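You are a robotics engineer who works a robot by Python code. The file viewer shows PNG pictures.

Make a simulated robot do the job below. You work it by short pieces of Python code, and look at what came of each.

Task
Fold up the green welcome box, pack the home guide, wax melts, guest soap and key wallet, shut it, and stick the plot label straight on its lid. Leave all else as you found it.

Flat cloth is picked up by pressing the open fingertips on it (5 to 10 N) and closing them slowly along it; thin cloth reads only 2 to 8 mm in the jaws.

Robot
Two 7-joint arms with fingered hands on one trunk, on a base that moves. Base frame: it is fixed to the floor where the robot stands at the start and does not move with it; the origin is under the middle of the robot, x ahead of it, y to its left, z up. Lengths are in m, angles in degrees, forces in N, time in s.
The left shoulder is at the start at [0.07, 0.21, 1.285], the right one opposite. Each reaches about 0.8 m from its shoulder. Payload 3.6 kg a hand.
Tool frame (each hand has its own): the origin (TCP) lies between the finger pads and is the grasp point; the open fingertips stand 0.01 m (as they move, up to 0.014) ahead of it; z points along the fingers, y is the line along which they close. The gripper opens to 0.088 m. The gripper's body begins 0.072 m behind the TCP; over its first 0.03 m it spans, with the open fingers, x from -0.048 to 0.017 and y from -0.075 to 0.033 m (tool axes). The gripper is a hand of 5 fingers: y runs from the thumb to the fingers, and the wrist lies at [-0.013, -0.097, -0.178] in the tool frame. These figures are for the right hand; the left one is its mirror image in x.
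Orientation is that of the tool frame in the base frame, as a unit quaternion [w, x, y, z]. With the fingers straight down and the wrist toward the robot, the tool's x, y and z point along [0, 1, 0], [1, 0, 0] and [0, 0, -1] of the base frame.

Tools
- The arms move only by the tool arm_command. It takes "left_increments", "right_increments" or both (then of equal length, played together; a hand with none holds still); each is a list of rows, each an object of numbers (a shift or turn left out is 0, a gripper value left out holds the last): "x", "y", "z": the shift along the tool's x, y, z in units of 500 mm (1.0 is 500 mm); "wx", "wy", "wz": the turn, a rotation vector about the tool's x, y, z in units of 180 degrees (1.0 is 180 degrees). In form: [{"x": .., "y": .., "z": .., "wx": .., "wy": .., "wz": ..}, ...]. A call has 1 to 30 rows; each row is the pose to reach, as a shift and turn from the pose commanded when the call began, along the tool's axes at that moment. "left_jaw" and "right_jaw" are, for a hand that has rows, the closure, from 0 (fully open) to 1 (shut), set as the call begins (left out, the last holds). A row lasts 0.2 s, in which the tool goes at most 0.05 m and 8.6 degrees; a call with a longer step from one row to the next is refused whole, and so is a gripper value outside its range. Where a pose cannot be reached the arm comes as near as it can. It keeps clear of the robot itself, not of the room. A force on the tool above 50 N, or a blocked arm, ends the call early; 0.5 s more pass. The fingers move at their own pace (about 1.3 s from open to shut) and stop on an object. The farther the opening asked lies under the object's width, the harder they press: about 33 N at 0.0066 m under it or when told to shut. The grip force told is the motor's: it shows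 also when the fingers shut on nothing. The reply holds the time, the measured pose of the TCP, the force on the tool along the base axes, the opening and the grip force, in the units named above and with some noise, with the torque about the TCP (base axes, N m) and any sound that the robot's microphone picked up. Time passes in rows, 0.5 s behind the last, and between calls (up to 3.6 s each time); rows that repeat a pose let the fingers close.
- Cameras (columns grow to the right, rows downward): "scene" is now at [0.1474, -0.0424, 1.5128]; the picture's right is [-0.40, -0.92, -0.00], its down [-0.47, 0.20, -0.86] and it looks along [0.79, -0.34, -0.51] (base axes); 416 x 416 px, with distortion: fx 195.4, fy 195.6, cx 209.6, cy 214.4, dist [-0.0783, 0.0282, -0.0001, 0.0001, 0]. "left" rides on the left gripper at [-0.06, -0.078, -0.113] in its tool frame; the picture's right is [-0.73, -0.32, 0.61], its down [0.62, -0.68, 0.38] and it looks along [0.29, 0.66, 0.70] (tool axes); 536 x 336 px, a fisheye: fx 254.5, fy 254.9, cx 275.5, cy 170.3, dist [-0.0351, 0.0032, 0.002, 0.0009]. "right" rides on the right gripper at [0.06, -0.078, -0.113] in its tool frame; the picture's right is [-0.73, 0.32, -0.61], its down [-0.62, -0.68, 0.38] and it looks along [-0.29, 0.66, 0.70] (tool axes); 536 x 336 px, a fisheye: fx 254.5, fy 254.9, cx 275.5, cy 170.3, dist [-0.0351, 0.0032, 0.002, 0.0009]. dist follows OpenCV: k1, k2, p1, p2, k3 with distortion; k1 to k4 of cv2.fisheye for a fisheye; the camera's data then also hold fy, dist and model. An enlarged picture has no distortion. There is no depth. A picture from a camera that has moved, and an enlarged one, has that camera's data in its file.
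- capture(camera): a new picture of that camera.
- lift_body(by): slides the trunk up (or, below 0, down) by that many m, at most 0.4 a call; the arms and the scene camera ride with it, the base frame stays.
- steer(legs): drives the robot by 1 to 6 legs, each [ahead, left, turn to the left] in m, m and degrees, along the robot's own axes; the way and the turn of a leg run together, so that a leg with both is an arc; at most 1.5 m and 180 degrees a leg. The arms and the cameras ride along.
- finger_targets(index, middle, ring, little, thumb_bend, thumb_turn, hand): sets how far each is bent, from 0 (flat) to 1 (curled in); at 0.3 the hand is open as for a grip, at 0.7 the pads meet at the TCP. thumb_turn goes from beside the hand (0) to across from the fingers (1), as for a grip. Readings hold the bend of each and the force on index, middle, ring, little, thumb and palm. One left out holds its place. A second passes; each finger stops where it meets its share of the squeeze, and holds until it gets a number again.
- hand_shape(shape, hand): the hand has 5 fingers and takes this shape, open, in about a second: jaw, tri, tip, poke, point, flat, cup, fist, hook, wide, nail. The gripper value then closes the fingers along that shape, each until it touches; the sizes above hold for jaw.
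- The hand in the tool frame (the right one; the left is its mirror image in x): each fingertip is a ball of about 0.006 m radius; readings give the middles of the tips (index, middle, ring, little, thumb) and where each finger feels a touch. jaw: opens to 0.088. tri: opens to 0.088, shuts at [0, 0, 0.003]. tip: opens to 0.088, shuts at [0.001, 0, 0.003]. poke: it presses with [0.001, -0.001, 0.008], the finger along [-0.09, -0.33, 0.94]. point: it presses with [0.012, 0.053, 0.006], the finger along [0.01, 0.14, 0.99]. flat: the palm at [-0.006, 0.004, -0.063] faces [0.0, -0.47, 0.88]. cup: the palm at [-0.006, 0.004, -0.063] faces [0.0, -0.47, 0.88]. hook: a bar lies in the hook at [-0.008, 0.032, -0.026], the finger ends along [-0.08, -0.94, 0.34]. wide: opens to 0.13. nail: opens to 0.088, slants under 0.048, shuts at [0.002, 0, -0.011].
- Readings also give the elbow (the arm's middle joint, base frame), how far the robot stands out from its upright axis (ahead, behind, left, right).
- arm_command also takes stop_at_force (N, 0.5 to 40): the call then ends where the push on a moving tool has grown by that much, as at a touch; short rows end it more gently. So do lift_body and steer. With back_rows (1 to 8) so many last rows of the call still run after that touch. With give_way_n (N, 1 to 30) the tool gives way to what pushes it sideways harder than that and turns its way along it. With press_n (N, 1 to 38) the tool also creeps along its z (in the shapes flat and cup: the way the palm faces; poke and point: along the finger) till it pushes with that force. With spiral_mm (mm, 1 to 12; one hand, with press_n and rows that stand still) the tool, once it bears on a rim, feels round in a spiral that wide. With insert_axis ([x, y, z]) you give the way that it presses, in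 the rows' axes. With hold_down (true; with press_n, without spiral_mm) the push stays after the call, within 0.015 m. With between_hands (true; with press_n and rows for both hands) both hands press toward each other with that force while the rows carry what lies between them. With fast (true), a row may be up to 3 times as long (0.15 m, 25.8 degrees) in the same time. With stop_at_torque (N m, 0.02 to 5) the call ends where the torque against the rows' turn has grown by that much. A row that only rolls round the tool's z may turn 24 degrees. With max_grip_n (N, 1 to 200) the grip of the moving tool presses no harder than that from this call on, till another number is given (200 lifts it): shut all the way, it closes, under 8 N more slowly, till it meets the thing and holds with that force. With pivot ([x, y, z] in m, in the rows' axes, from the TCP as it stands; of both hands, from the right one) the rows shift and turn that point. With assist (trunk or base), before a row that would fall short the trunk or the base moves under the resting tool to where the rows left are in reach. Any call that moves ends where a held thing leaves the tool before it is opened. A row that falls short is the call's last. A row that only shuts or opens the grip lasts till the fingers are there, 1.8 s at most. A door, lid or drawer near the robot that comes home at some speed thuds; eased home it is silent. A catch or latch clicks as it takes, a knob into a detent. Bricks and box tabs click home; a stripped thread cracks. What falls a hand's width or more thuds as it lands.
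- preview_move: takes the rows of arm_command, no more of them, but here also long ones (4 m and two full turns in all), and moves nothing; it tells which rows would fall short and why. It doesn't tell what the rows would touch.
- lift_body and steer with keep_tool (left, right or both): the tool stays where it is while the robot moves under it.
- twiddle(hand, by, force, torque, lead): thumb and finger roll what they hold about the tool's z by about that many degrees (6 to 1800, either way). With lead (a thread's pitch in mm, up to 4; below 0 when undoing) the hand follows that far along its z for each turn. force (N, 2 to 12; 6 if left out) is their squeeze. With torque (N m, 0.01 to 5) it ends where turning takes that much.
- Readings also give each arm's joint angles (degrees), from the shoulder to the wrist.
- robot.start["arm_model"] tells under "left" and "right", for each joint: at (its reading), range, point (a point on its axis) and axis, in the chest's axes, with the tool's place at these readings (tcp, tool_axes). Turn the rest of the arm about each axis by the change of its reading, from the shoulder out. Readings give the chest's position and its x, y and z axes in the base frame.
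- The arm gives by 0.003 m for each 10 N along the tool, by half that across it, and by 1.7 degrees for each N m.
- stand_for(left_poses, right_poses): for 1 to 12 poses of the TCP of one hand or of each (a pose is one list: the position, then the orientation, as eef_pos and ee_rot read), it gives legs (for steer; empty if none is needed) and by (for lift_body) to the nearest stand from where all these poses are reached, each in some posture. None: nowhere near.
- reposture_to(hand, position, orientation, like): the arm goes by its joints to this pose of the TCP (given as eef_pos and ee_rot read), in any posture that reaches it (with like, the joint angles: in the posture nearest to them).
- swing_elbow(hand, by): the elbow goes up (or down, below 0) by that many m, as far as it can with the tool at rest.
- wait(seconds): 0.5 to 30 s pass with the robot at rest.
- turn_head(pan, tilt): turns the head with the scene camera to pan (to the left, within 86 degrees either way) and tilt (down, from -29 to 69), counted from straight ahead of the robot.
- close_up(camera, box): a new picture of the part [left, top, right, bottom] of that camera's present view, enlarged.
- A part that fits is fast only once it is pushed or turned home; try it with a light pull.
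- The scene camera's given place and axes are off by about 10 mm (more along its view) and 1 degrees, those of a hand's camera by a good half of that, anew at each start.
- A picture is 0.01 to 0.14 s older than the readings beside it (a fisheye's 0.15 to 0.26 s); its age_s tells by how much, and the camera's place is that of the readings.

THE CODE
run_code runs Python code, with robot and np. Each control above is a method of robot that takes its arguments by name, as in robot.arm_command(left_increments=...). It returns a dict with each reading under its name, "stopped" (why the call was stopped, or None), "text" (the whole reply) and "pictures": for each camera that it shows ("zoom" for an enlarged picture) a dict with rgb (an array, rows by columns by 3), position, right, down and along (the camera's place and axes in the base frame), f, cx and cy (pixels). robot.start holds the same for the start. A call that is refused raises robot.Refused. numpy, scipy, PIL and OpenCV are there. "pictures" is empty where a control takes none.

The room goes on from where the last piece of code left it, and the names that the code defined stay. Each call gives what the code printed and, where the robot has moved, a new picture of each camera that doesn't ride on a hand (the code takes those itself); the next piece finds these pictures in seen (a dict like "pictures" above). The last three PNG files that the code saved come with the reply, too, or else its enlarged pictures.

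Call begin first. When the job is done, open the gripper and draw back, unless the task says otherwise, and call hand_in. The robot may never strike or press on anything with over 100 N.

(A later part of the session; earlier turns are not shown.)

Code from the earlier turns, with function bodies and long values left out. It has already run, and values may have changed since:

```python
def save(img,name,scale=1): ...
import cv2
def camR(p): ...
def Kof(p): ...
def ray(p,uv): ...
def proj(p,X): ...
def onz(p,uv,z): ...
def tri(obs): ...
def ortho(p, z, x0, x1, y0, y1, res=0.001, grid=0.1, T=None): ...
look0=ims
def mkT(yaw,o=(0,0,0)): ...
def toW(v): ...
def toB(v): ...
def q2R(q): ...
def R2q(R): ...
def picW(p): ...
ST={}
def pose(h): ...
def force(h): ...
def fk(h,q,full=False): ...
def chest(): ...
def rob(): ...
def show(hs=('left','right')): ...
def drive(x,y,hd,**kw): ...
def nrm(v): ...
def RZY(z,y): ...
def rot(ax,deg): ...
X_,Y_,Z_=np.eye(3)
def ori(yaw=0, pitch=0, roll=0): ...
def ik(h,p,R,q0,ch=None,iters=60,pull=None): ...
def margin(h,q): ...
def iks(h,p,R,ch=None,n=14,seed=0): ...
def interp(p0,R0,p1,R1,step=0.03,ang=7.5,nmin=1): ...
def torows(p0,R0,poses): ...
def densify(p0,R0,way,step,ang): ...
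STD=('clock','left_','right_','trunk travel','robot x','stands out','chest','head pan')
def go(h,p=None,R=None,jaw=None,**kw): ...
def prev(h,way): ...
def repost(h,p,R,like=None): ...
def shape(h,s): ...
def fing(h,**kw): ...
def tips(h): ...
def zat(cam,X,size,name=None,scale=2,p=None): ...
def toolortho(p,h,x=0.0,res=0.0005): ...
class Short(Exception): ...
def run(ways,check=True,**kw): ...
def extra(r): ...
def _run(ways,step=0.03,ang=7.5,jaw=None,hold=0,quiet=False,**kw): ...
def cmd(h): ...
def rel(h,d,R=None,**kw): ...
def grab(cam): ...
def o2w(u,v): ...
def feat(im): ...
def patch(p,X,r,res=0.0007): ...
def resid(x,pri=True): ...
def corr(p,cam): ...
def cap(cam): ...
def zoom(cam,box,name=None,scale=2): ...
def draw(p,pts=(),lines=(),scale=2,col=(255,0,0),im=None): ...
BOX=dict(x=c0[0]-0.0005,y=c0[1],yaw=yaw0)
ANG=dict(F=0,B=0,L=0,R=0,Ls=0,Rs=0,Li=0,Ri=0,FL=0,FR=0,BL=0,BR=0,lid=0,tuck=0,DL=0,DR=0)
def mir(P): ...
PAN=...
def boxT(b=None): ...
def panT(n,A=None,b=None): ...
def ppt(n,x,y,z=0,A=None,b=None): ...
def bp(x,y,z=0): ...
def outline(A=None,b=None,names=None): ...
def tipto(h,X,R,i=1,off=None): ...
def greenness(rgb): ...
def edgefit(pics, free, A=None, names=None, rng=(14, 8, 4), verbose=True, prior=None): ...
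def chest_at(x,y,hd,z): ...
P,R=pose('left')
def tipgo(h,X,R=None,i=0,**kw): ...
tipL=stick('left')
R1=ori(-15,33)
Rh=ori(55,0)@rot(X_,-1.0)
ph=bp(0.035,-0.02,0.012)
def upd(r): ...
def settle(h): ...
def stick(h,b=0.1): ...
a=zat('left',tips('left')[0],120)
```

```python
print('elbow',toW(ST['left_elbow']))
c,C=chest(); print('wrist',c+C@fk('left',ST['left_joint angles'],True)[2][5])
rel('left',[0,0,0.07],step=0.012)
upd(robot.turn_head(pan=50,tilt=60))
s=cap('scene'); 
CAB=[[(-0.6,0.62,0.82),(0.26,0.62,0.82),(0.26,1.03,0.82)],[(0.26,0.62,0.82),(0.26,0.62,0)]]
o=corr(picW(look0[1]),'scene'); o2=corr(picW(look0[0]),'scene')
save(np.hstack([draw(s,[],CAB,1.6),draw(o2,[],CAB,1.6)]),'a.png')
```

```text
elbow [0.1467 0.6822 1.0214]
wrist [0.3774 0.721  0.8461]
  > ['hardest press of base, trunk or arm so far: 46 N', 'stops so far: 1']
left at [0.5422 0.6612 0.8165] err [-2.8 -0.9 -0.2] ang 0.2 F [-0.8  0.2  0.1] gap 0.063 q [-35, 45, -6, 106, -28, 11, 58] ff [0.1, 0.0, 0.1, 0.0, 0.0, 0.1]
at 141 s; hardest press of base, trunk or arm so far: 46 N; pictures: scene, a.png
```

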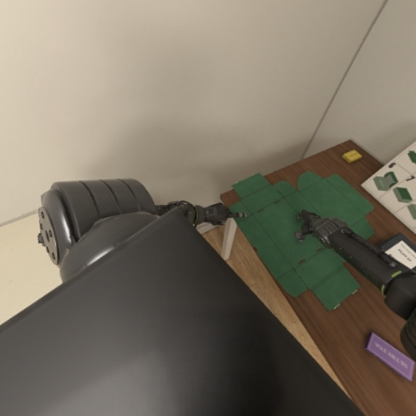

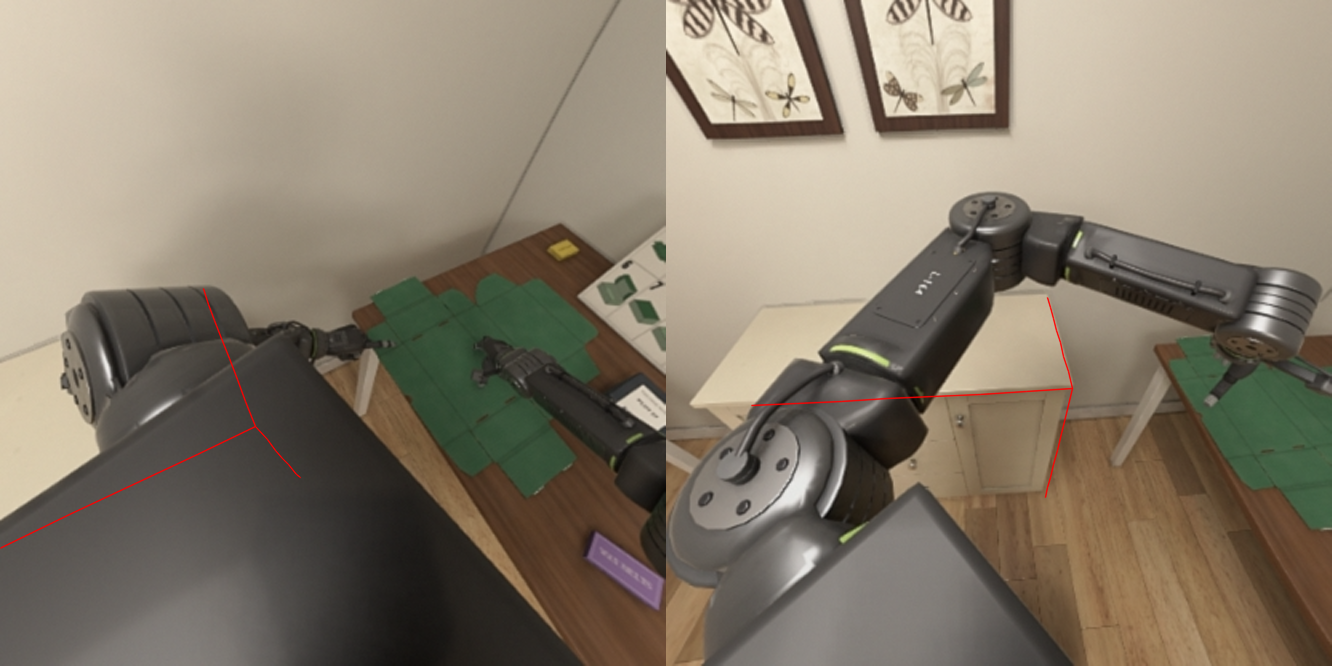

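```python
def extra(r): return [l for l in r['text'].split('\n') if not l.startswith(STD+('hardest press','stops so far')) and 'joints allow a turn' not in l]
OBST={'cab':([-0.8,0.615,0],[0.265,1.1,0.825]),'table':([0.585,-0.6,0.745],[1.4,0.81,0.78]),'wallL':([-2,1.03,0],[2,1.2,3]),'wallB':([1.40,-3,0],[1.6,2,3]),
      'card':([1.17,0.14,0.78],[1.36,0.60,1.08]),'disp':([0.93,0.20,0.78],[1.06,0.335,0.88])}
def bdist(P,b): return np.linalg.norm(np.maximum(0,np.maximum(np.array(b[0])-P,P-np.array(b[1]))),axis=-1)
def links(h,q,ch=None):
    c,C=ch or chest(); P,Rt,pts,_=fk(h,q,True); pts=c+pts@C.T; P=c+C@P; Rt=C@Rt; sg=1 if h=='right' else -1
    seg=lambda a,b,n:a+(b-a)*np.linspace(0,1,n)[:,None]
    return [('upper',seg(pts[1],pts[3],8),0.06),('fore',seg(pts[3],pts[5],12),0.05),('wrist',seg(pts[5],P+Rt@[-0.013*sg,-0.055,-0.12],4),0.04),('cam',(P+Rt@[0.064*sg,-0.086,-0.122])[None],0.024),('palm',(P+np.array([[-0.012*sg,-0.02,-0.085],[-0.005*sg,0.01,-0.06],[-0.028*sg,0.01,-0.06]])@Rt.T),0.022)]
def clear(h,q,ch=None):
    return min((float(bdist(P,b).min()-r_),n,o) for n,P,r_ in links(h,q,ch) for o,b in OBST.items())
def simclear(h,P,q=None):
    q=np.array(ST[h+'_joint angles'] if q is None else q); best=(9,)
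    for p,R in P:
        q,e=ik(h,p,R,q,iters=15); best=min(best,clear(h,q))
    return best,q
class Stop(Exception): pass
def run(ways,check=True,minclear=0.012,**kw):
    if check:
        for h,w in ways.items():
            p0,R0=cmd(h); P=densify(p0,R0,w,0.05,15)
            if len(P)>30: P=[P[int(i)] for i in np.linspace(0,len(P)-1,30).round()]
            t=robot.preview_move(**{h+'_increments':torows(p0,R0,P)})['text']
            if 'every row is in reach' not in t: raise Short(t.split('\n')[0])
            b,q=simclear(h,P)
            if b[0]<minclear: raise Short('clearance %s %s'%(h,b))
    r=_run(ways,**kw)
    if 'leant' in r['text'] or (r['stopped'] and not ('stop_at_force' in kw and 'as much as was asked' in r['text'])): raise Stop(r['stopped'])
    return r
upd(robot.turn_head(pan=15,tilt=58))
R1=ori(0,17)
run({'left':[(tipto('left',[0.555,0.64,0.85],R1,0),R1),(tipto('left',[0.555,0.64,0.80],R1,0),R1)]},step=0.015); print(clear('left',ST['left_joint angles']))
tipgo('left',[0.558,0.64,0.767],step=0.008); print(clear('left',ST['left_joint angles']))
r=rel('left',[0.03,0,0],step=0.003,stop_at_force=1.5,minclear=0.0)
print(tips('left')[0],ST.get('left_touch'), force('right'))
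a=zat('left',tips('left')[0],120); save(draw(a,tips('left')[:1],[],1.5),'a.png')
```

```text
left at [0.4903 0.6479 0.7676] err [ 0.6 -0.8 -0.4] ang 0.2 F [ 0.2  0.1 -0.6] gap 0.063 q [-39, 44, -12, 112, -26, -14, 59] ff [0.0, 0.0, 0.1, 0.0, 0.1, 0.0] 
(0.06393810162001677, 'fore', 'cab')
left at [0.4934 0.6477 0.7352] err [ 0.7 -1.   0.2] ang 0.1 F [-0.7  0.5 -0.5] gap 0.063 q [-36, 39, -13, 104, -28, -10, 58] ff [0.0, 0.0, 0.0, 0.0, 0.0, 0.0] 
(0.04087390868998644, 'fore', 'cab')
  > ["stopped in row 9 (left hand): the force on the tool changed by as much as was asked; the commanded pose now lies on the row's line, as far along as the tool got"]
left at [0.5177 0.6492 0.7343] err [-5.7  1.5 -0.9] ang 0.0 F [-0.   0.9 -0.7] gap 0.0628 q [-30, 41, -18, 103, -28, -12, 61] ff [0.1, 0.0, 0.1, 0.0, 0.0, 0.0] STOP
[0.5836 0.6412 0.7644] None [1.5552 2.0202 7.5   ]
at 152 s; hardest press of base, trunk or arm so far: 46 N; pictures: scene, a.png
```

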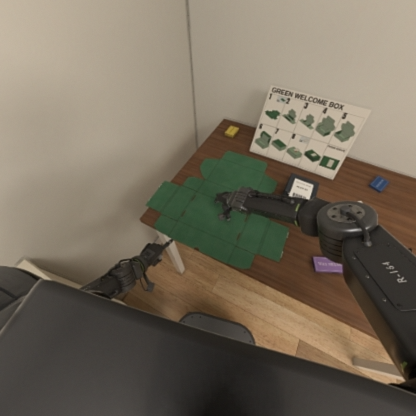

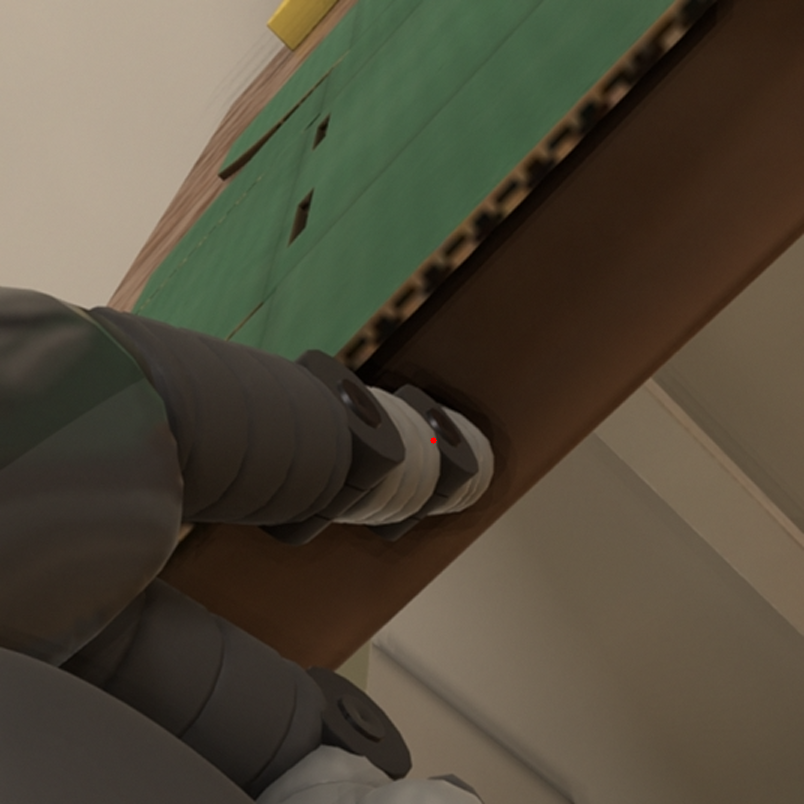

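```python
ZT=0.7795
def boxT(b=None): b=b or BOX; return mkT(b['yaw'],[b['x'],b['y'],ZT+0.002+b.get('dz',0)])
def fmean(h,t=1.0): upd(robot.wait(seconds=t)); return force(h)
run({'left':[(tipto('left',[0.582,0.64,0.768],R1,0),R1),(tipto('left',[0.582,0.64,0.792],R1,0),R1)]},step=0.004)
print(tips('left')[0],ST.get('left_touch'),fmean('left'))
tipgo('left',[0.590,0.64,0.802],step=0.004)
print(tips('left')[0],ST.get('left_touch'),fmean('left'),force('right'))
a=cap('left'); save(draw(a,tips('left')[:1],[],2),'a.png')
```

```text
left at [0.5152 0.6475 0.7611] err [-0.9 -0.5 -0.8] ang 0.3 F [ 0.6 -0.5 -2.3] gap 0.0649 q [-33, 45, -17, 110, -25, -17, 61] ff [2.6, 0.0, 0.0, 0.0, 0.0, 0.1] 
[0.5819 0.6396 0.7955] [[-0.008, 0.0737, -0.0211], None, None, None, None] [-0.6285  1.1768 -3.4   ]
left at [0.5187 0.6485 0.7656] err [-3.1  0.2 -1.2] ang 0.4 F [-1.8  0.4 -2. ] gap 0.0657 q [-32, 46, -18, 110, -24, -18, 61] ff [3.8, 0.0, 0.0, 0.1, 0.0, 0.0] 
[0.5871 0.6404 0.8004] [[-0.0071, 0.0762, -0.0214], None, None, None, None] [-1.3051  1.6482 -3.1   ] [ 2.7257 -1.6033  9.8   ]
at 159 s; hardest press of base, trunk or arm so far: 46 N; pictures: scene, a.png
```

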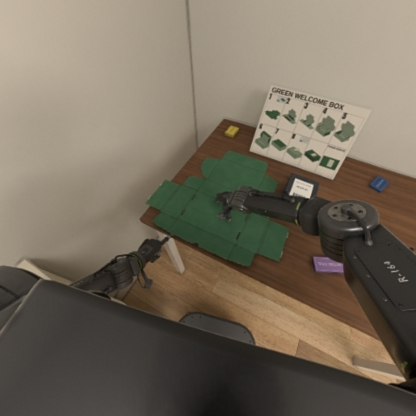

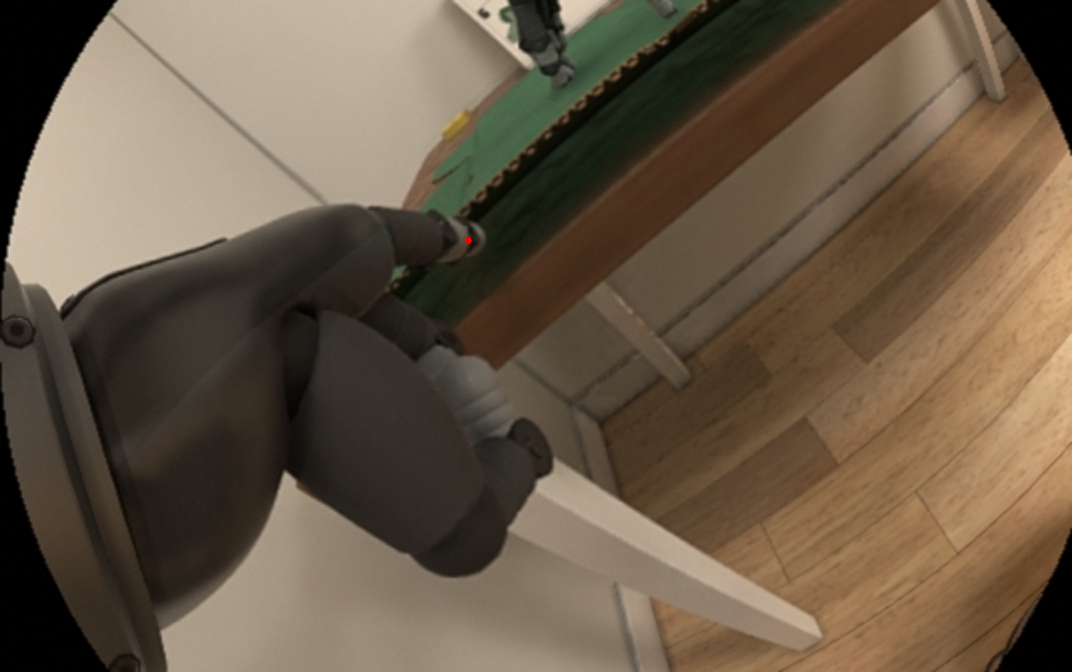

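```python
print(pose('right')[0],tips('right')[[1,4]],ST.get('right_touch'),ST['right_finger forces'])
s=zat('scene',bp(-0.03,0),130)
save(draw(s,[],outline(dict(F=20)),2.4),'a.png')
b=cap('right'); save(draw(b,[],outline(dict(F=20)),2),'b.png')
```

```text
[0.7733 0.5217 0.7921] [[0.8093 0.5573 0.7899]
 [0.7458 0.4824 0.7909]] [None, [-0.006, 0.0524, 0.0095], None, None, [0.0025, -0.054, 0.0059]] [0.1, 1.5, 0.1, 0.0, 7.6, 0.1]
at 161 s; hardest press of base, trunk or arm so far: 46 N; pictures: a.png, b.png
```

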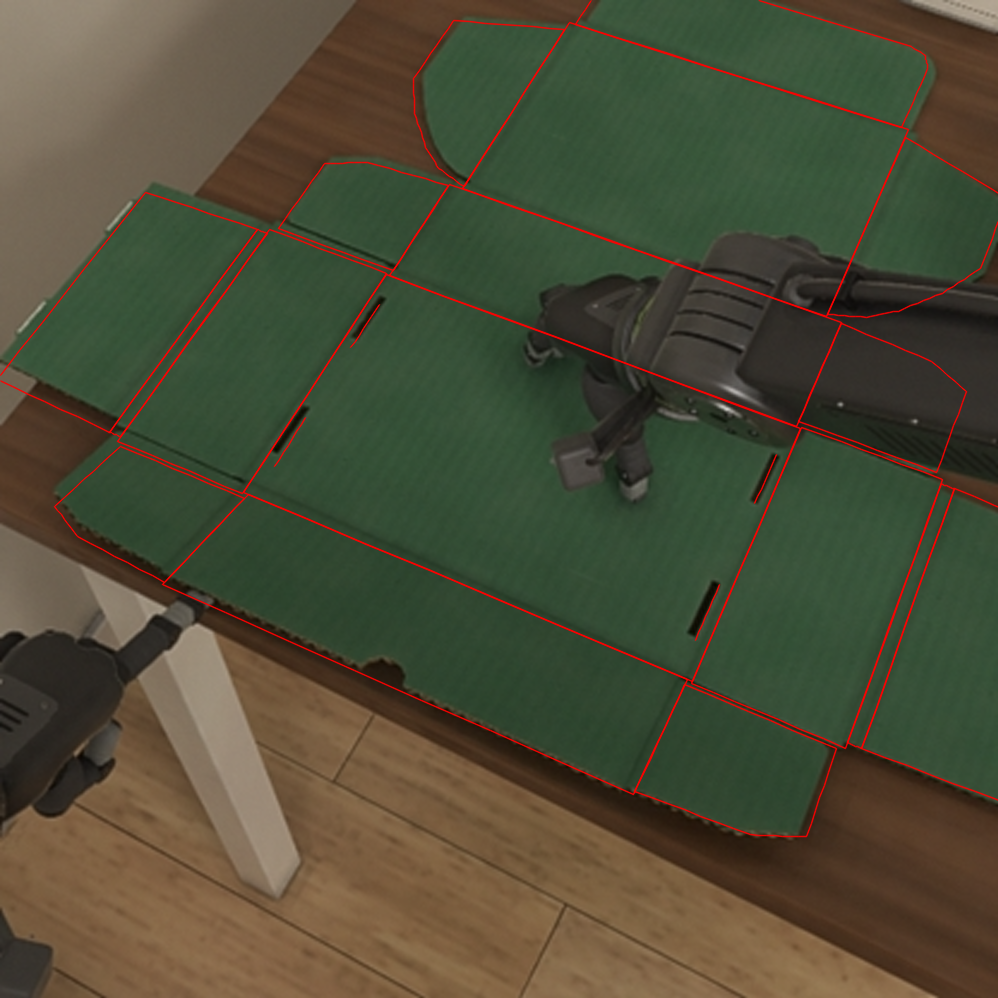

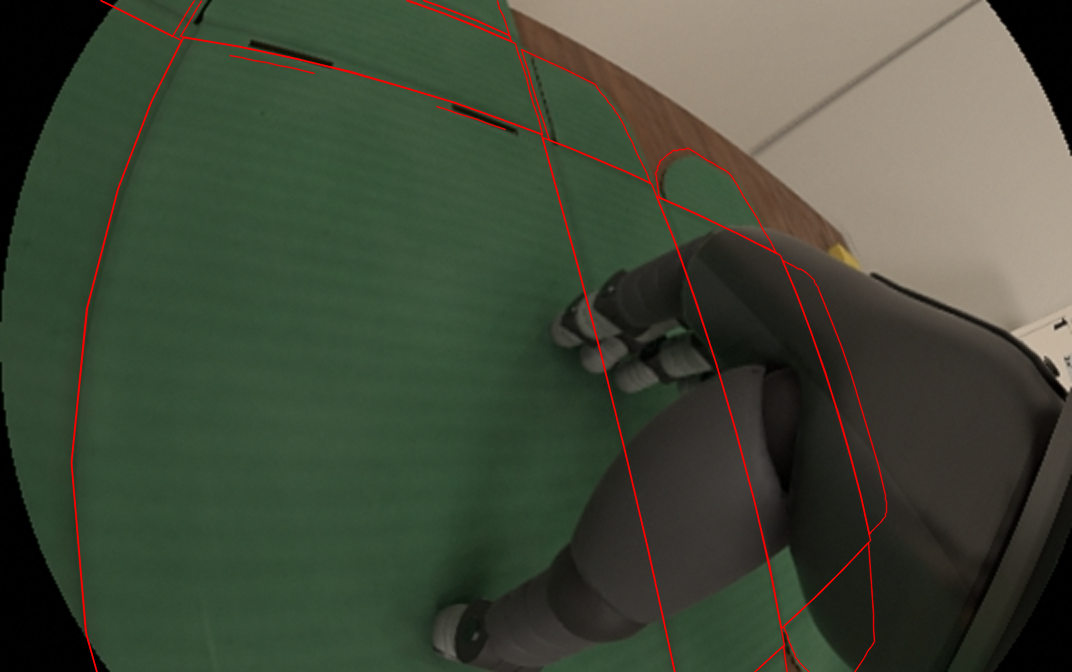

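```python
r=rel('right',[0,0,0],press_n=20,hold=5,hold_down=True)
s=zat('scene',bp(0.05,0),190); ANG['F']=20
edgefit([s],['x','y','yaw','F'],rng=(8,4))
def arcF(th,r_,y,off=0.007): return ppt('F',-0.081-r_,y,-off,dict(F=th))
way=[]
for th,r_,y,pt in [(22,0.070,0.09,17),(30,0.066,0.075,17),(40,0.064,0.055,16),(50,0.064,0.04,15)]:
    R=ori(0,pt); way.append((tipto('left',arcF(th,r_,y),R,0),R))
run({'left':way},step=0.005); print(tips('left')[0],ST.get('left_touch'),fmean('left'),force('right'))
way=[]
for th,pt in [(60,15),(70,14),(80,12),(90,10)]:
    R=ori(0,pt); way.append((tipto('left',arcF(th,0.064,0.035),R,0),R))
run({'left':way},step=0.005); print(tips('left')[0],ST.get('left_touch'),fmean('left'),force('right'))
s=zat('scene',bp(0.0,0),160); ANG['F']=88
edgefit([s],['x','y','yaw','F'],rng=(8,4))
save(draw(s,[],outline(),2.4),'a.png')
```

```text
right at [0.7767 0.5222 0.7923] err [3.4 0.5 0.2] ang 0.9 F [-1.1 -5.3 18.1] gap 0.0778 q [67, -1, -116, 51, 57, -22, 40] ff [0.0, 11.0, 0.0, 0.1, 7.4, 0.0] 
fit {'x': 741.0, 'y': 542.1, 'yaw': 1.2, 'F': 23.1} n 153 med 0.32
left at [0.538  0.5879 0.7926] err [-3.7 -0.1  1.1] ang 0.5 F [-3.9  1.4 -3.3] gap 0.0654 q [-25, 44, -27, 119, -19, -33, 54] ff [4.7, 0.0, 0.1, 0.0, 0.0, 0.0] 
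[0.6068 0.581  0.8255] [[-0.0044, 0.0806, -0.0168], None, None, None, None] [-2.5381  1.2362 -2.6   ] [ 0.6846 -1.3933 18.6   ]
left at [0.5771 0.5815 0.8177] err [-4.  -1.1 -0.6] ang 0.4 F [-3.8  0.3 -2.3] gap 0.066 q [-12, 46, -33, 121, -4, -45, 47] ff [3.7, 0.0, 0.0, 0.0, 0.0, 0.1] 
[0.6492 0.5742 0.8462] [[-0.0044, 0.0832, -0.0142], None, None, None, None] [-4.0917  0.2789 -1.7   ] [ 0.0722 -2.0603 19.1   ]
fit {'x': 741.2, 'y': 542.4, 'yaw': 0.9, 'F': 64.4} n 187 med 0.29
at 176 s; hardest press of base, trunk or arm so far: 46 N; pictures: scene, a.png
```

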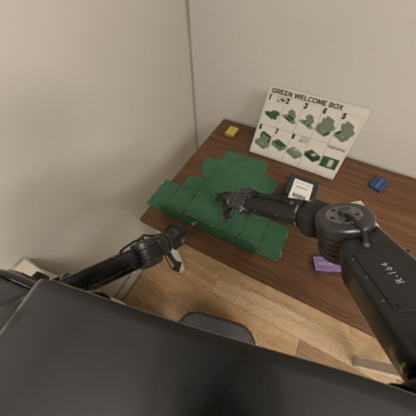

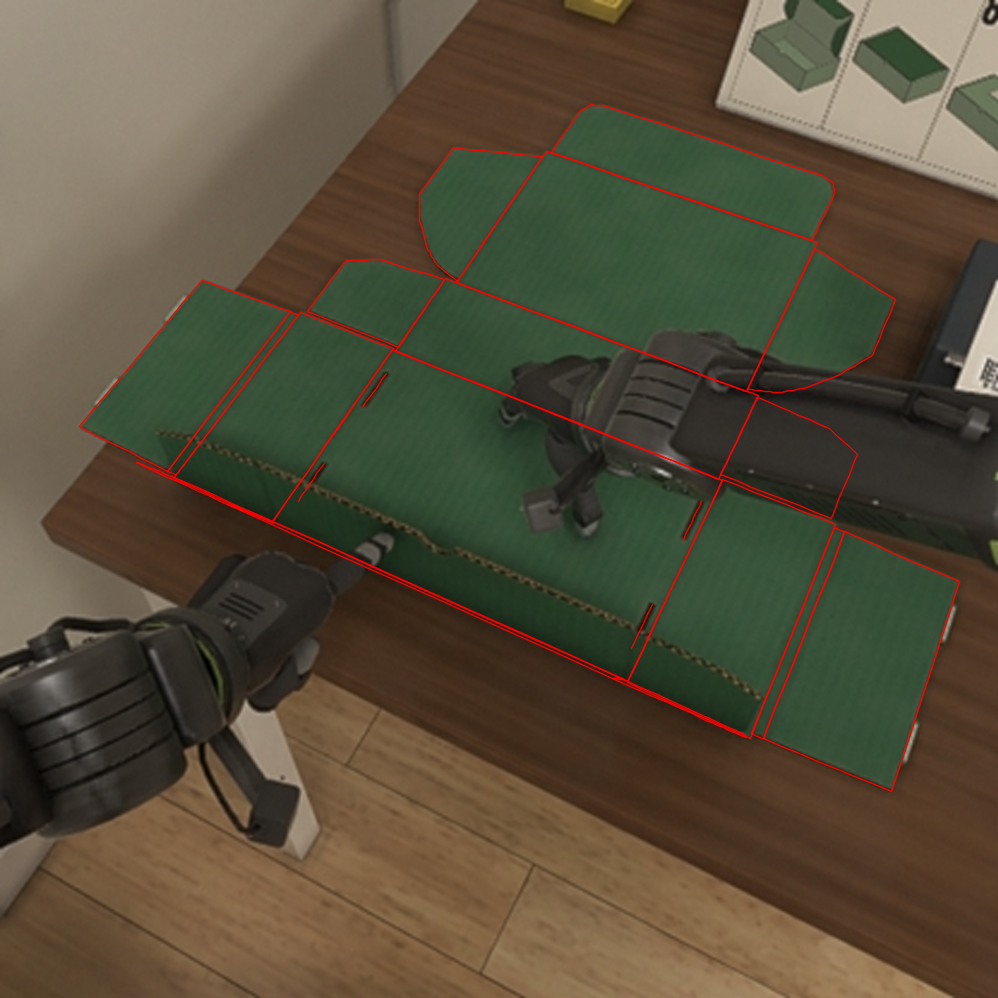

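```python
EDGE={'F':[(-0.16,-0.12),(-0.16,0.12)],'FL':[(-0.158,0.126),(-0.154,0.177),(-0.142,0.2),(-0.1,0.2)],'BL':[(0.158,0.126),(0.154,0.177),(0.142,0.2),(0.1,0.2)],'Li':[(-0.076,0.287),(0.076,0.287)],'tuck':[(0.391,-0.095),(0.391,0.095)]}
EDGE['FR']=mir(EDGE['FL']);EDGE['BR']=mir(EDGE['BL']);EDGE['Ri']=mir(EDGE['Li'])
def ridge(pics,n,lo,hi,edge=None,pn=None):
    pn=pn or n; E=np.array(edge or EDGE[pn]); Q=np.vstack([a+(b-a)*np.linspace(0,1,max(2,int(np.linalg.norm(b-a)/0.002)))[:,None] for a,b in zip(E[:-1],E[1:])]); Q=np.c_[Q,np.zeros(len(Q)),np.ones(len(Q))]
    G=[]
    for p in pics:
        g=greenness(p['rgb']); G.append(cv2.GaussianBlur(g,(0,0),4)-cv2.GaussianBlur(g,(0,0),1.0))
    an=np.arange(lo,hi,0.5); sc=[]
    for a in an:
        X=(Q@panT(pn,{n:a}).T)[:,:3]; sc.append(sum(cv2.remap(g,*proj(p,X).astype(np.float32).T[:,None],cv2.INTER_LINEAR).mean() for p,g in zip(pics,G)))
    ANG[n]=float(an[np.argmax(sc)]); print(n,ANG[n],'score %.3f'%max(sc)); return ANG[n]
ridge([s],'F',70,120)
way=[]
for th,pt in [(98,10),(107,10)]:
    R=ori(0,pt); way.append((tipto('left',arcF(th,0.064,0.035),R,0),R))
run({'left':way},step=0.005); print(tips('left')[0],fmean('left'),force('right'))
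s=zat('scene',bp(-0.02,0),130); ridge([s],'F',70,130)
rel('left',[-0.05,0,0],step=0.008)
s=zat('scene',bp(-0.02,0),130); ridge([s],'F',50,130)
upd(robot.wait(seconds=8))
s=zat('scene',bp(-0.02,0),130); ridge([s],'F',50,130)
save(draw(s,[],outline(),2.4),'a.png')
```

```text
F 86.5 score 0.093
left at [0.5953 0.5813 0.8188] err [-4.2 -2.7  2.3] ang 0.2 F [-3.3  0.9 -2.6] gap 0.0662 q [-8, 45, -34, 119, -2, -46, 46] ff [4.9, 0.0, 0.0, 0.0, 0.0, 0.1] 
[0.6673 0.5723 0.847 ] [-3.3301  0.0144 -2.1   ] [ 2.3441  1.1159 19.7   ]
F 102.5 score 0.079
left at [0.5479 0.5834 0.8157] err [-1.6 -0.6 -0.8] ang 0.3 F [-0.1  0.2 -0.3] gap 0.0715 q [-18, 49, -31, 124, -9, -44, 51] ff [0.0, 0.0, 0.0, 0.0, 0.0, 0.0] 
F 72.5 score 0.106
F 72.5 score 0.108
at 191 s; hardest press of base, trunk or arm so far: 46 N; pictures: scene, a.png
```

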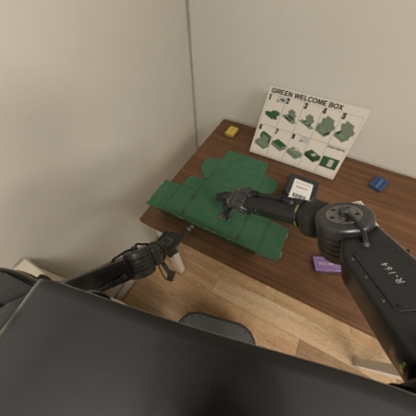

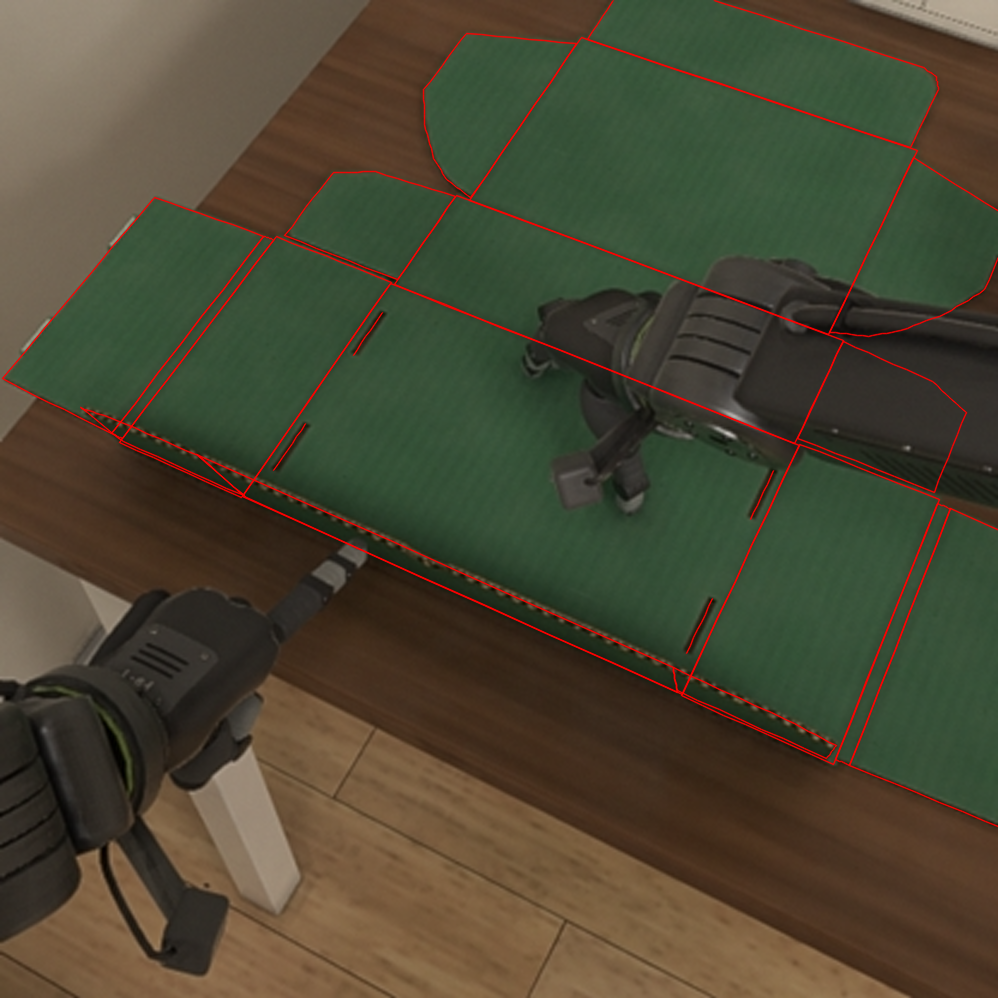

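```python
way=[]
for th,pt in [(75,12),(90,10),(105,8),(115,5),(124,3)]:
    R=ori(0,pt); way.append((tipto('left',arcF(th,0.064,0.035),R,0),R))
run({'left':way},step=0.006); print(tips('left')[0],fmean('left'),force('right'),ST.get('left_touch'))
s=zat('scene',bp(-0.02,0),130); ridge([s],'F',70,140)
run({'left':[(tipto('left',arcF(100,0.064,0.035),R,0),R),(tipto('left',arcF(72,0.07,0.035),R,0),R)]},step=0.008)
s=zat('scene',bp(-0.02,0),130); ridge([s],'F',50,130)
save(draw(s,[],outline(),2.4),'a.png')
```

```text
left at [0.6072 0.5875 0.8116] err [-1.1  0.8  1.3] ang 0.4 F [-4.9 -0.   0.3] gap 0.0726 q [0, 45, -38, 116, 9, -52, 41] ff [3.6, 0.0, 0.1, 0.0, 0.0, 0.0] 
[0.6898 0.5744 0.8413] [-2.9822 -0.0802 -0.5   ] [ 2.0234  0.5708 21.9   ] [[-0.0102, 0.0903, -0.027], None, None, None, None]
F 119.5 score 0.041
left at [0.5482 0.5905 0.8158] err [0.8 2.7 0.1] ang 0.4 F [-0.8 -0.8 -0.6] gap 0.078 q [-12, 52, -34, 124, 3, -50, 47] ff [0.1, 0.0, 0.1, 0.0, 0.0, 0.1] 
F 86.5 score 0.100
at 202 s; hardest press of base, trunk or arm so far: 46 N; pictures: scene, a.png
```

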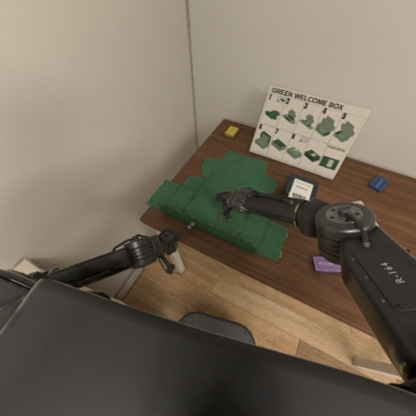

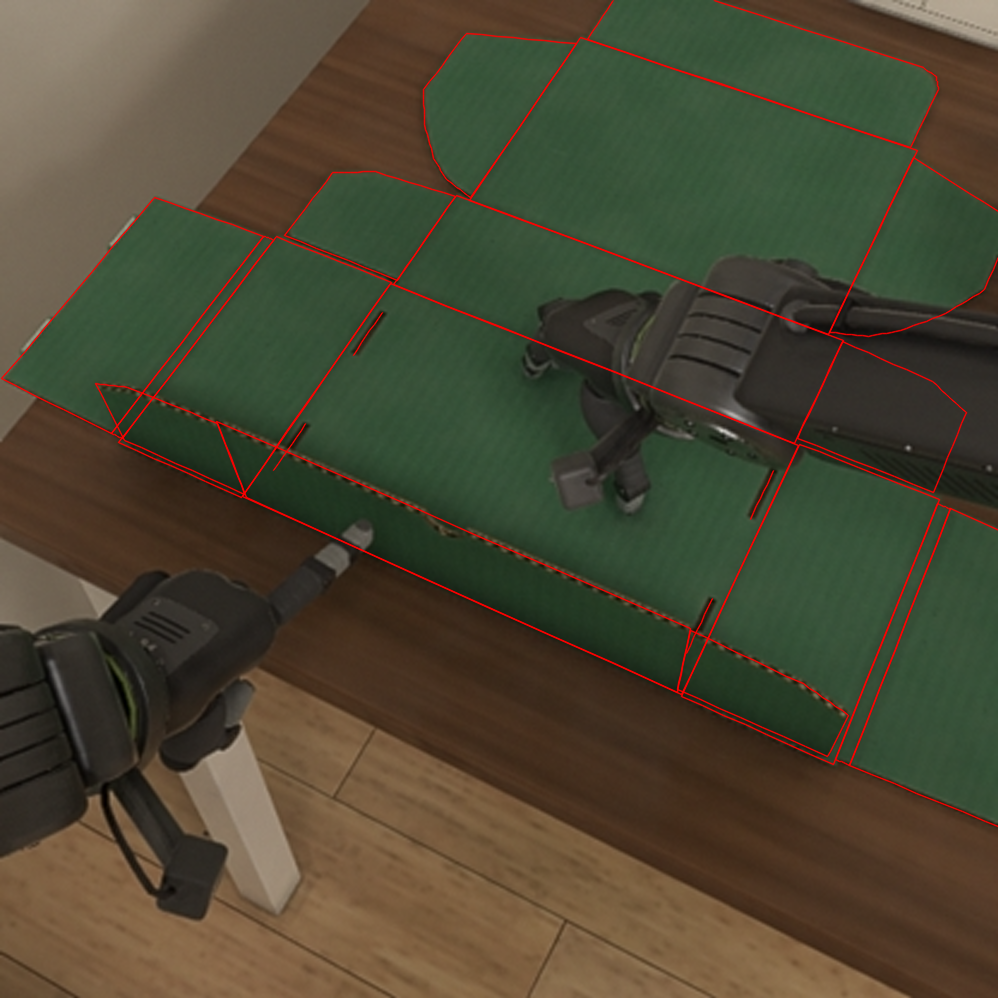

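```python
print(ST['left_bend'],ST['left_fingertips'][0])
way=[]
for th,pt in [(90,8),(105,6),(115,4),(127,3)]:
    R=ori(0,pt); way.append((tipto('left',arcF(th,0.064,0.035),R,0),R))
run({'left':way},step=0.006); print(tips('left')[0],fmean('left'),force('right'),ST.get('left_touch'))
s=zat('scene',bp(-0.02,0),130); ridge([s],'F',70,140)
run({'left':[(tipto('left',arcF(100,0.064,0.035),R,0),R),(tipto('left',arcF(72,0.07,0.035),R,0),R)]},step=0.008)
s=zat('scene',bp(-0.02,0),130); ridge([s],'F',50,130)
```

```text
[0.0, 0.93, 0.95, 0.96, 1.0, 1.0] [-0.0134, 0.0905, -0.0354]
left at [0.6017 0.5896 0.7955] err [-2.3 -0.5 -1.2] ang 0.3 F [-3.2  0.4  0.4] gap 0.0831 q [0, 45, -39, 113, 7, -50, 42] ff [2.7, 0.1, 0.0, 0.0, 0.0, 0.0] 
[0.6937 0.5721 0.8472] [-3.4343 -0.4746  0.3   ] [ 0.5259 -0.6029 19.8   ] [[-0.0171, 0.0973, -0.044], None, None, None, None]
F 119.0 score 0.040
left at [0.5392 0.5906 0.7953] err [-0.3 -2.1  1.4] ang 0.4 F [-0.3  0.4 -1. ] gap 0.0829 q [-13, 51, -35, 121, 0, -47, 48] ff [0.0, 0.0, 0.0, 0.1, 0.0, 0.0] 
F 91.0 score 0.092
at 212 s; hardest press of base, trunk or arm so far: 46 N; pictures: scene, 273_zoom.png, 277_zoom.png
```

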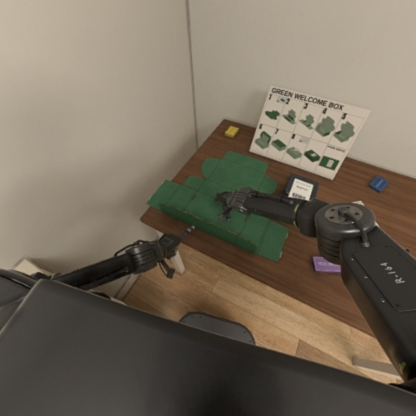

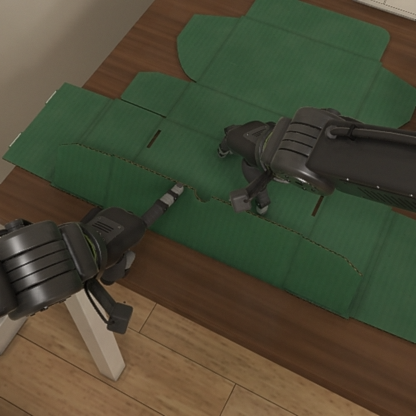

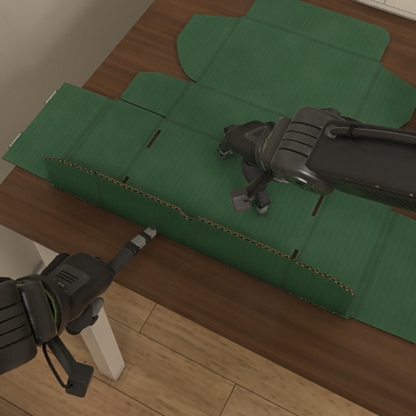

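```python
run({'left':[(cmd('left')[0]+[-0.02,0,0.02],None),([0.56,0.62,0.93],ori(0,15))]},step=0.02)
shape('left','jaw')
rel('right',[0,0,0.04],step=0.012,quiet=True)
run({'right':[(cmd('right')[0]+[0,0,0.08],None),([0.74,0.25,0.95],ori(45,10))]})
tipR=np.array([0.0109,0.0527,0.0016])
for st in [(0.25,0.31,12,1.247),(0.2,0.28,12,1.247),(0.2,0.25,10,1.2),(0.25,0.25,5,1.25)]:
    ch=chest_at(*st); print(st)
    for pt in (5,15):
        print('  L',pt,[iks('left',p_,ori(0,pt),ch,n=6)[:1] for p_ in ([0.66,0.56,0.84],[0.545,0.49,0.83])])
    for X,yw in (([0.87,0.32,0.79],55),([0.70,0.33,0.96],90),([0.60,0.33,0.92],100)):
        R=ori(yw,45); print('  R',X,iks('right',np.array(X)-R@tipR,R,ch,n=6)[:1])
```

```text
left at [0.561  0.6197 0.9298] err [ 1.  -0.3 -0.2] ang 0.2 F [-0.3 -0.1  0.3] gap 0.0831 q [-21, 67, -19, 140, 2, -47, 59] ff [0.0, 0.1, 0.0, 0.0, 0.0, 0.1] 
right at [0.7412 0.2438 0.9477] err [ 1.2 -6.2 -2.3] ang 0.2 F [-0.1  0.1  0.5] gap 0.088 q [79, 65, -110, 123, 25, -33, 61] ff [0.1, 0.1, 0.0, 0.0, 0.0, 0.0] 
(0.25, 0.31, 12, 1.247)
  L 5 [[(20.467909159796392, array([ 11.,  41., -41., 116.,  11., -61.,  42.]), array([0.3 , 0.73, 1.01]))], [(12.052063843677928, array([-10.,  39., -44., 132., -11., -66.,  49.]), array([0.22, 0.7 , 0.99]))]]
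  L 15 [[(26.89900961457063, array([  3.,  41., -38., 117.,  -2., -50.,  46.]), array([0.27, 0.72, 1.  ]))], [(13.26616776034868, array([-19.,  37., -40., 131., -26., -54.,  52.]), array([0.18, 0.68, 1.  ]))]]
  R [0.87, 0.32, 0.79] [(31.650602730115246, array([ 37.,  24., -73.,  34.,  19.,  45.,  33.]), array([0.56, 0.06, 1.02]))]
  R [0.7, 0.33, 0.96] [(40.89013620198245, array([ 59.,  58., -99.,  94.,   9.,  40.,  47.]), array([ 0.57, -0.09,  1.15]))]
  R [0.6, 0.33, 0.92] [(39.03731097686428, array([ 49.,  58., -98.,  99.,  -0.,  42.,  44.]), array([ 0.55, -0.09,  1.12]))]
(0.2, 0.28, 12, 1.247)
  L 5 [[(24.832705339893714, array([ 19.,  40., -42., 105.,  19., -56.,  37.]), array([0.28, 0.7 , 1.02]))], [(17.176854626529902, array([ -0.,  40., -43., 126.,  -1., -64.,  47.]), array([0.2 , 0.68, 1.  ]))]]
  L 15 [[(34.983536516416, array([ 12.,  40., -39., 107.,   7., -46.,  41.]), array([0.26, 0.7 , 1.01]))], [(18.619648669458527, array([-10.,  39., -39., 125., -15., -52.,  50.]), array([0.17, 0.67, 1.  ]))]]
  R [0.87, 0.32, 0.79] []
  R [0.7, 0.33, 0.96] [(37.55424285589186, array([ 50.,  48., -80.,  81., -10.,  43.,  64.]), array([ 0.53, -0.08,  1.11]))]
  R [0.6, 0.33, 0.92] [(36.22003997490096, array([  57.,   50., -102.,   89.,    4.,   45.,   46.]), array([ 0.53, -0.08,  1.12]))]
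(0.2, 0.25, 10, 1.2)
  L 5 [[(22.431762749776745, array([ 20.,  49., -38., 111.,  27., -59.,  37.]), array([0.29, 0.7 , 1.01]))], [(10.044856177170772, array([  85.,   55., -134.,  134.,    1.,  -63.,  106.]), array([0.38, 0.74, 1.16]))]]
  L 15 [[(29.960540771014152, array([ 12.,  50., -35., 114.,  15., -48.,  42.]), array([0.26, 0.7 , 1.  ]))], [(9.615981513552327, array([ 37.,  65., -88., 134., -14., -62.,  88.]), array([0.28, 0.75, 1.07]))]]
  R [0.87, 0.32, 0.79] [(15.833836655567715, array([  43.,   -4.,   44.,   18.,   66.,  -56., -125.]), array([0.53, 0.1 , 0.99]))]
  R [0.7, 0.33, 0.96] [(43.67928116783264, array([ 59.,  46., -84.,  86., -10.,  37.,  71.]), array([ 0.54, -0.1 ,  1.08]))]
  R [0.6, 0.33, 0.92] [(41.25392794107126, array([ 48.,  48., -81.,  95., -20.,  40.,  69.]), array([ 0.51, -0.12,  1.05]))]
(0.25, 0.25, 5, 1.25)
  L 5 [[(27.045148002007195, array([  0.,  58., -32., 117.,  16., -49.,  49.]), array([0.3 , 0.72, 1.07]))], [(9.879589181278902, array([ 16.,  69., -76., 134., -14., -61.,  87.]), array([0.32, 0.74, 1.12]))]]
  L 15 [[(26.436202326027697, array([ 41.,  71., -91., 118., -16., -44.,  98.]), array([0.36, 0.75, 1.15]))], [(11.718027965073986, array([-33.,  48., -24., 132., -26., -46.,  64.]), array([0.19, 0.68, 1.06]))]]
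  R [0.87, 0.32, 0.79] []
  R [0.7, 0.33, 0.96] [(46.13448681676628, array([ 62.,  40., -99.,  87.,   6.,  35.,  52.]), array([ 0.57, -0.11,  1.13]))]
  R [0.6, 0.33, 0.92] [(44.3022835649622, array([  54.,   41., -101.,   93.,   -2.,   37.,   49.]), array([ 0.55, -0.11,  1.1 ]))]
at 223 s; hardest press of base, trunk or arm so far: 46 N; pictures: scene
```

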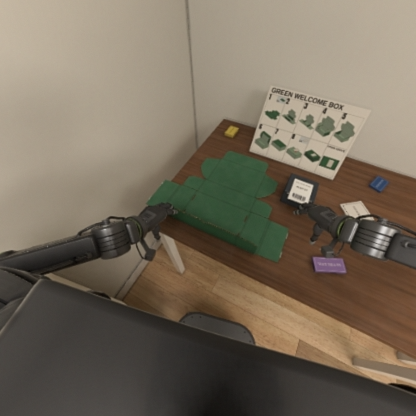

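```python
s=zat('scene',bp(0.05,0),190); edgefit([s],['x','y','yaw'],names=[n for n in PAN if n not in('F','FL','FR')],rng=(8,4)); ridge([s],'F',70,110)
Rg=ori(BOX['yaw'],6)
pg=ppt('F',-0.081-0.055,0.026)
run({'left':[(pg+[0,0,0.075],Rg)]},jaw={'left':0.45},step=0.02)
go('left',pg,Rg,step=0.01)
r=rel('left',[0,0,0],jaw=1,max_grip_n=10,hold=4)
print(ST['left_grip_force'],ST.get('left_touch'))
a=cap('left'); save(draw(a,[],outline(),2),'a.png')
```

```text
fit {'x': 741.1, 'y': 542.7, 'yaw': 1.0} n 155 med 0.05
F 91.0 score 0.075
left at [0.6597 0.5701 0.911 ] err [-0.9  2.7 -0.5] ang 0.3 F [ 0.3 -0.9 -0.2] gap 0.048 q [13, 43, -37, 124, 16, -68, 40] ff [0.0, 0.0, 0.0, 0.0, 0.0, 0.1] 
left at [0.6599 0.5689 0.8355] err [-0.8  1.5 -1. ] ang 0.3 F [-0.2  0.2  0.1] gap 0.048 q [9, 40, -41, 113, 9, -56, 41] ff [0.0, 0.0, 0.0, 0.1, 0.0, 0.0] 
left at [0.66   0.5684 0.8351] err [ 0.1 -0.4 -0.4] ang 0.0 F [-0.6 -1.4 -0.3] gap 0.0002 q [9, 40, -41, 113, 9, -56, 41] ff [7.0, 0.8, 1.3, 1.3, 10.5, 0.0] 
10.0 [[-0.005, -0.0018, 0.0033], [0.009, -0.0018, 0.0017], [0.0236, -0.0023, 0.0], [0.0357, -0.0018, -0.0101], [0.0005, -0.0052, 0.0029]]
at 230 s; hardest press of base, trunk or arm so far: 46 N; pictures: scene, a.png
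```

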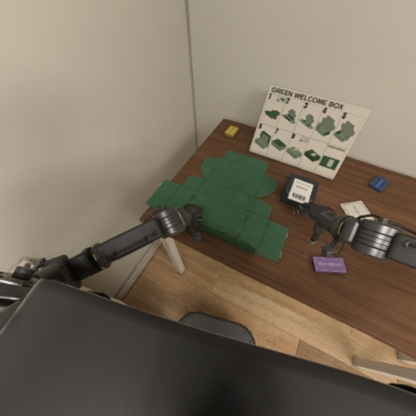

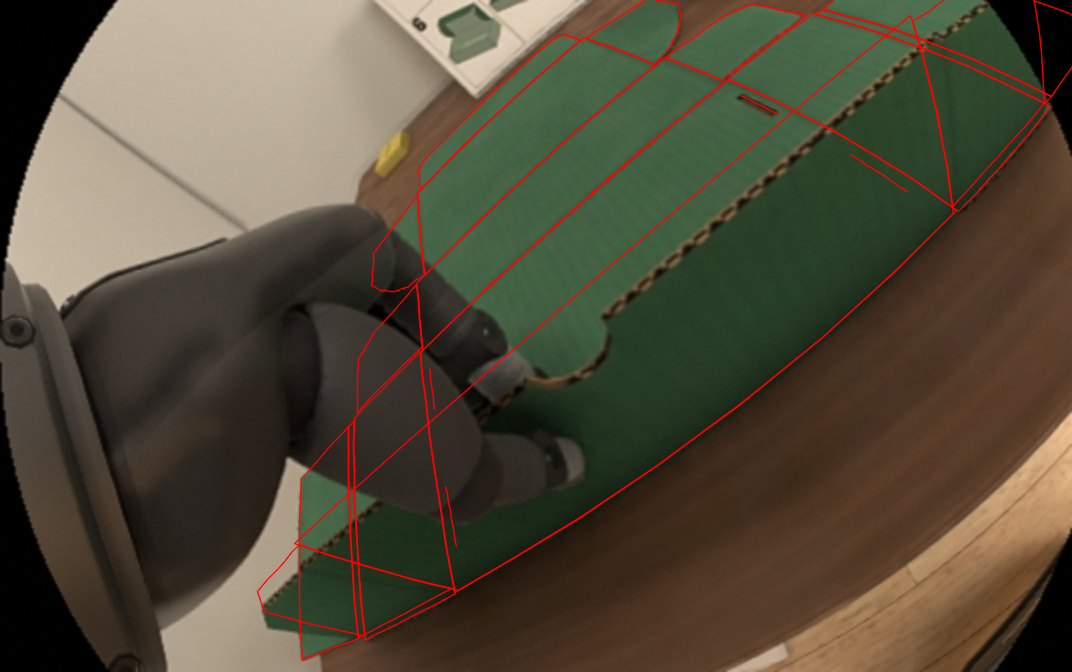

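```python
p0,R0_=pose('left')
Rn=rot(Z_,-1.0)@R0_
run({'left':[(p0+[-0.06,-0.005,0.001],Rn),(p0+[-0.115,-0.04,0.001],Rn)]},step=0.008)
BOX.update(x=BOX['x']-0.113,y=BOX['y']-0.04,yaw=0)
s=zat('scene',bp(0.08,0),210); edgefit([s],['x','y','yaw'],names=[n for n in PAN if n not in('F','FL','FR')],rng=(14,8,4))
save(draw(s,[],outline(),2.4),'a.png')
```

```text
left at [0.5471 0.528  0.8367] err [ 2.2 -0.4  0.6] ang 0.6 F [ 0.5  0.7 -1.4] gap 0.0002 q [-11, 44, -41, 130, -9, -60, 51] ff [6.3, 2.2, 0.5, 0.0, 8.8, 0.0] 
fit {'x': 633.9, 'y': 517.2, 'yaw': 10.5} n 154 med 0.26
at 234 s; hardest press of base, trunk or arm so far: 46 N; pictures: scene, a.png
```

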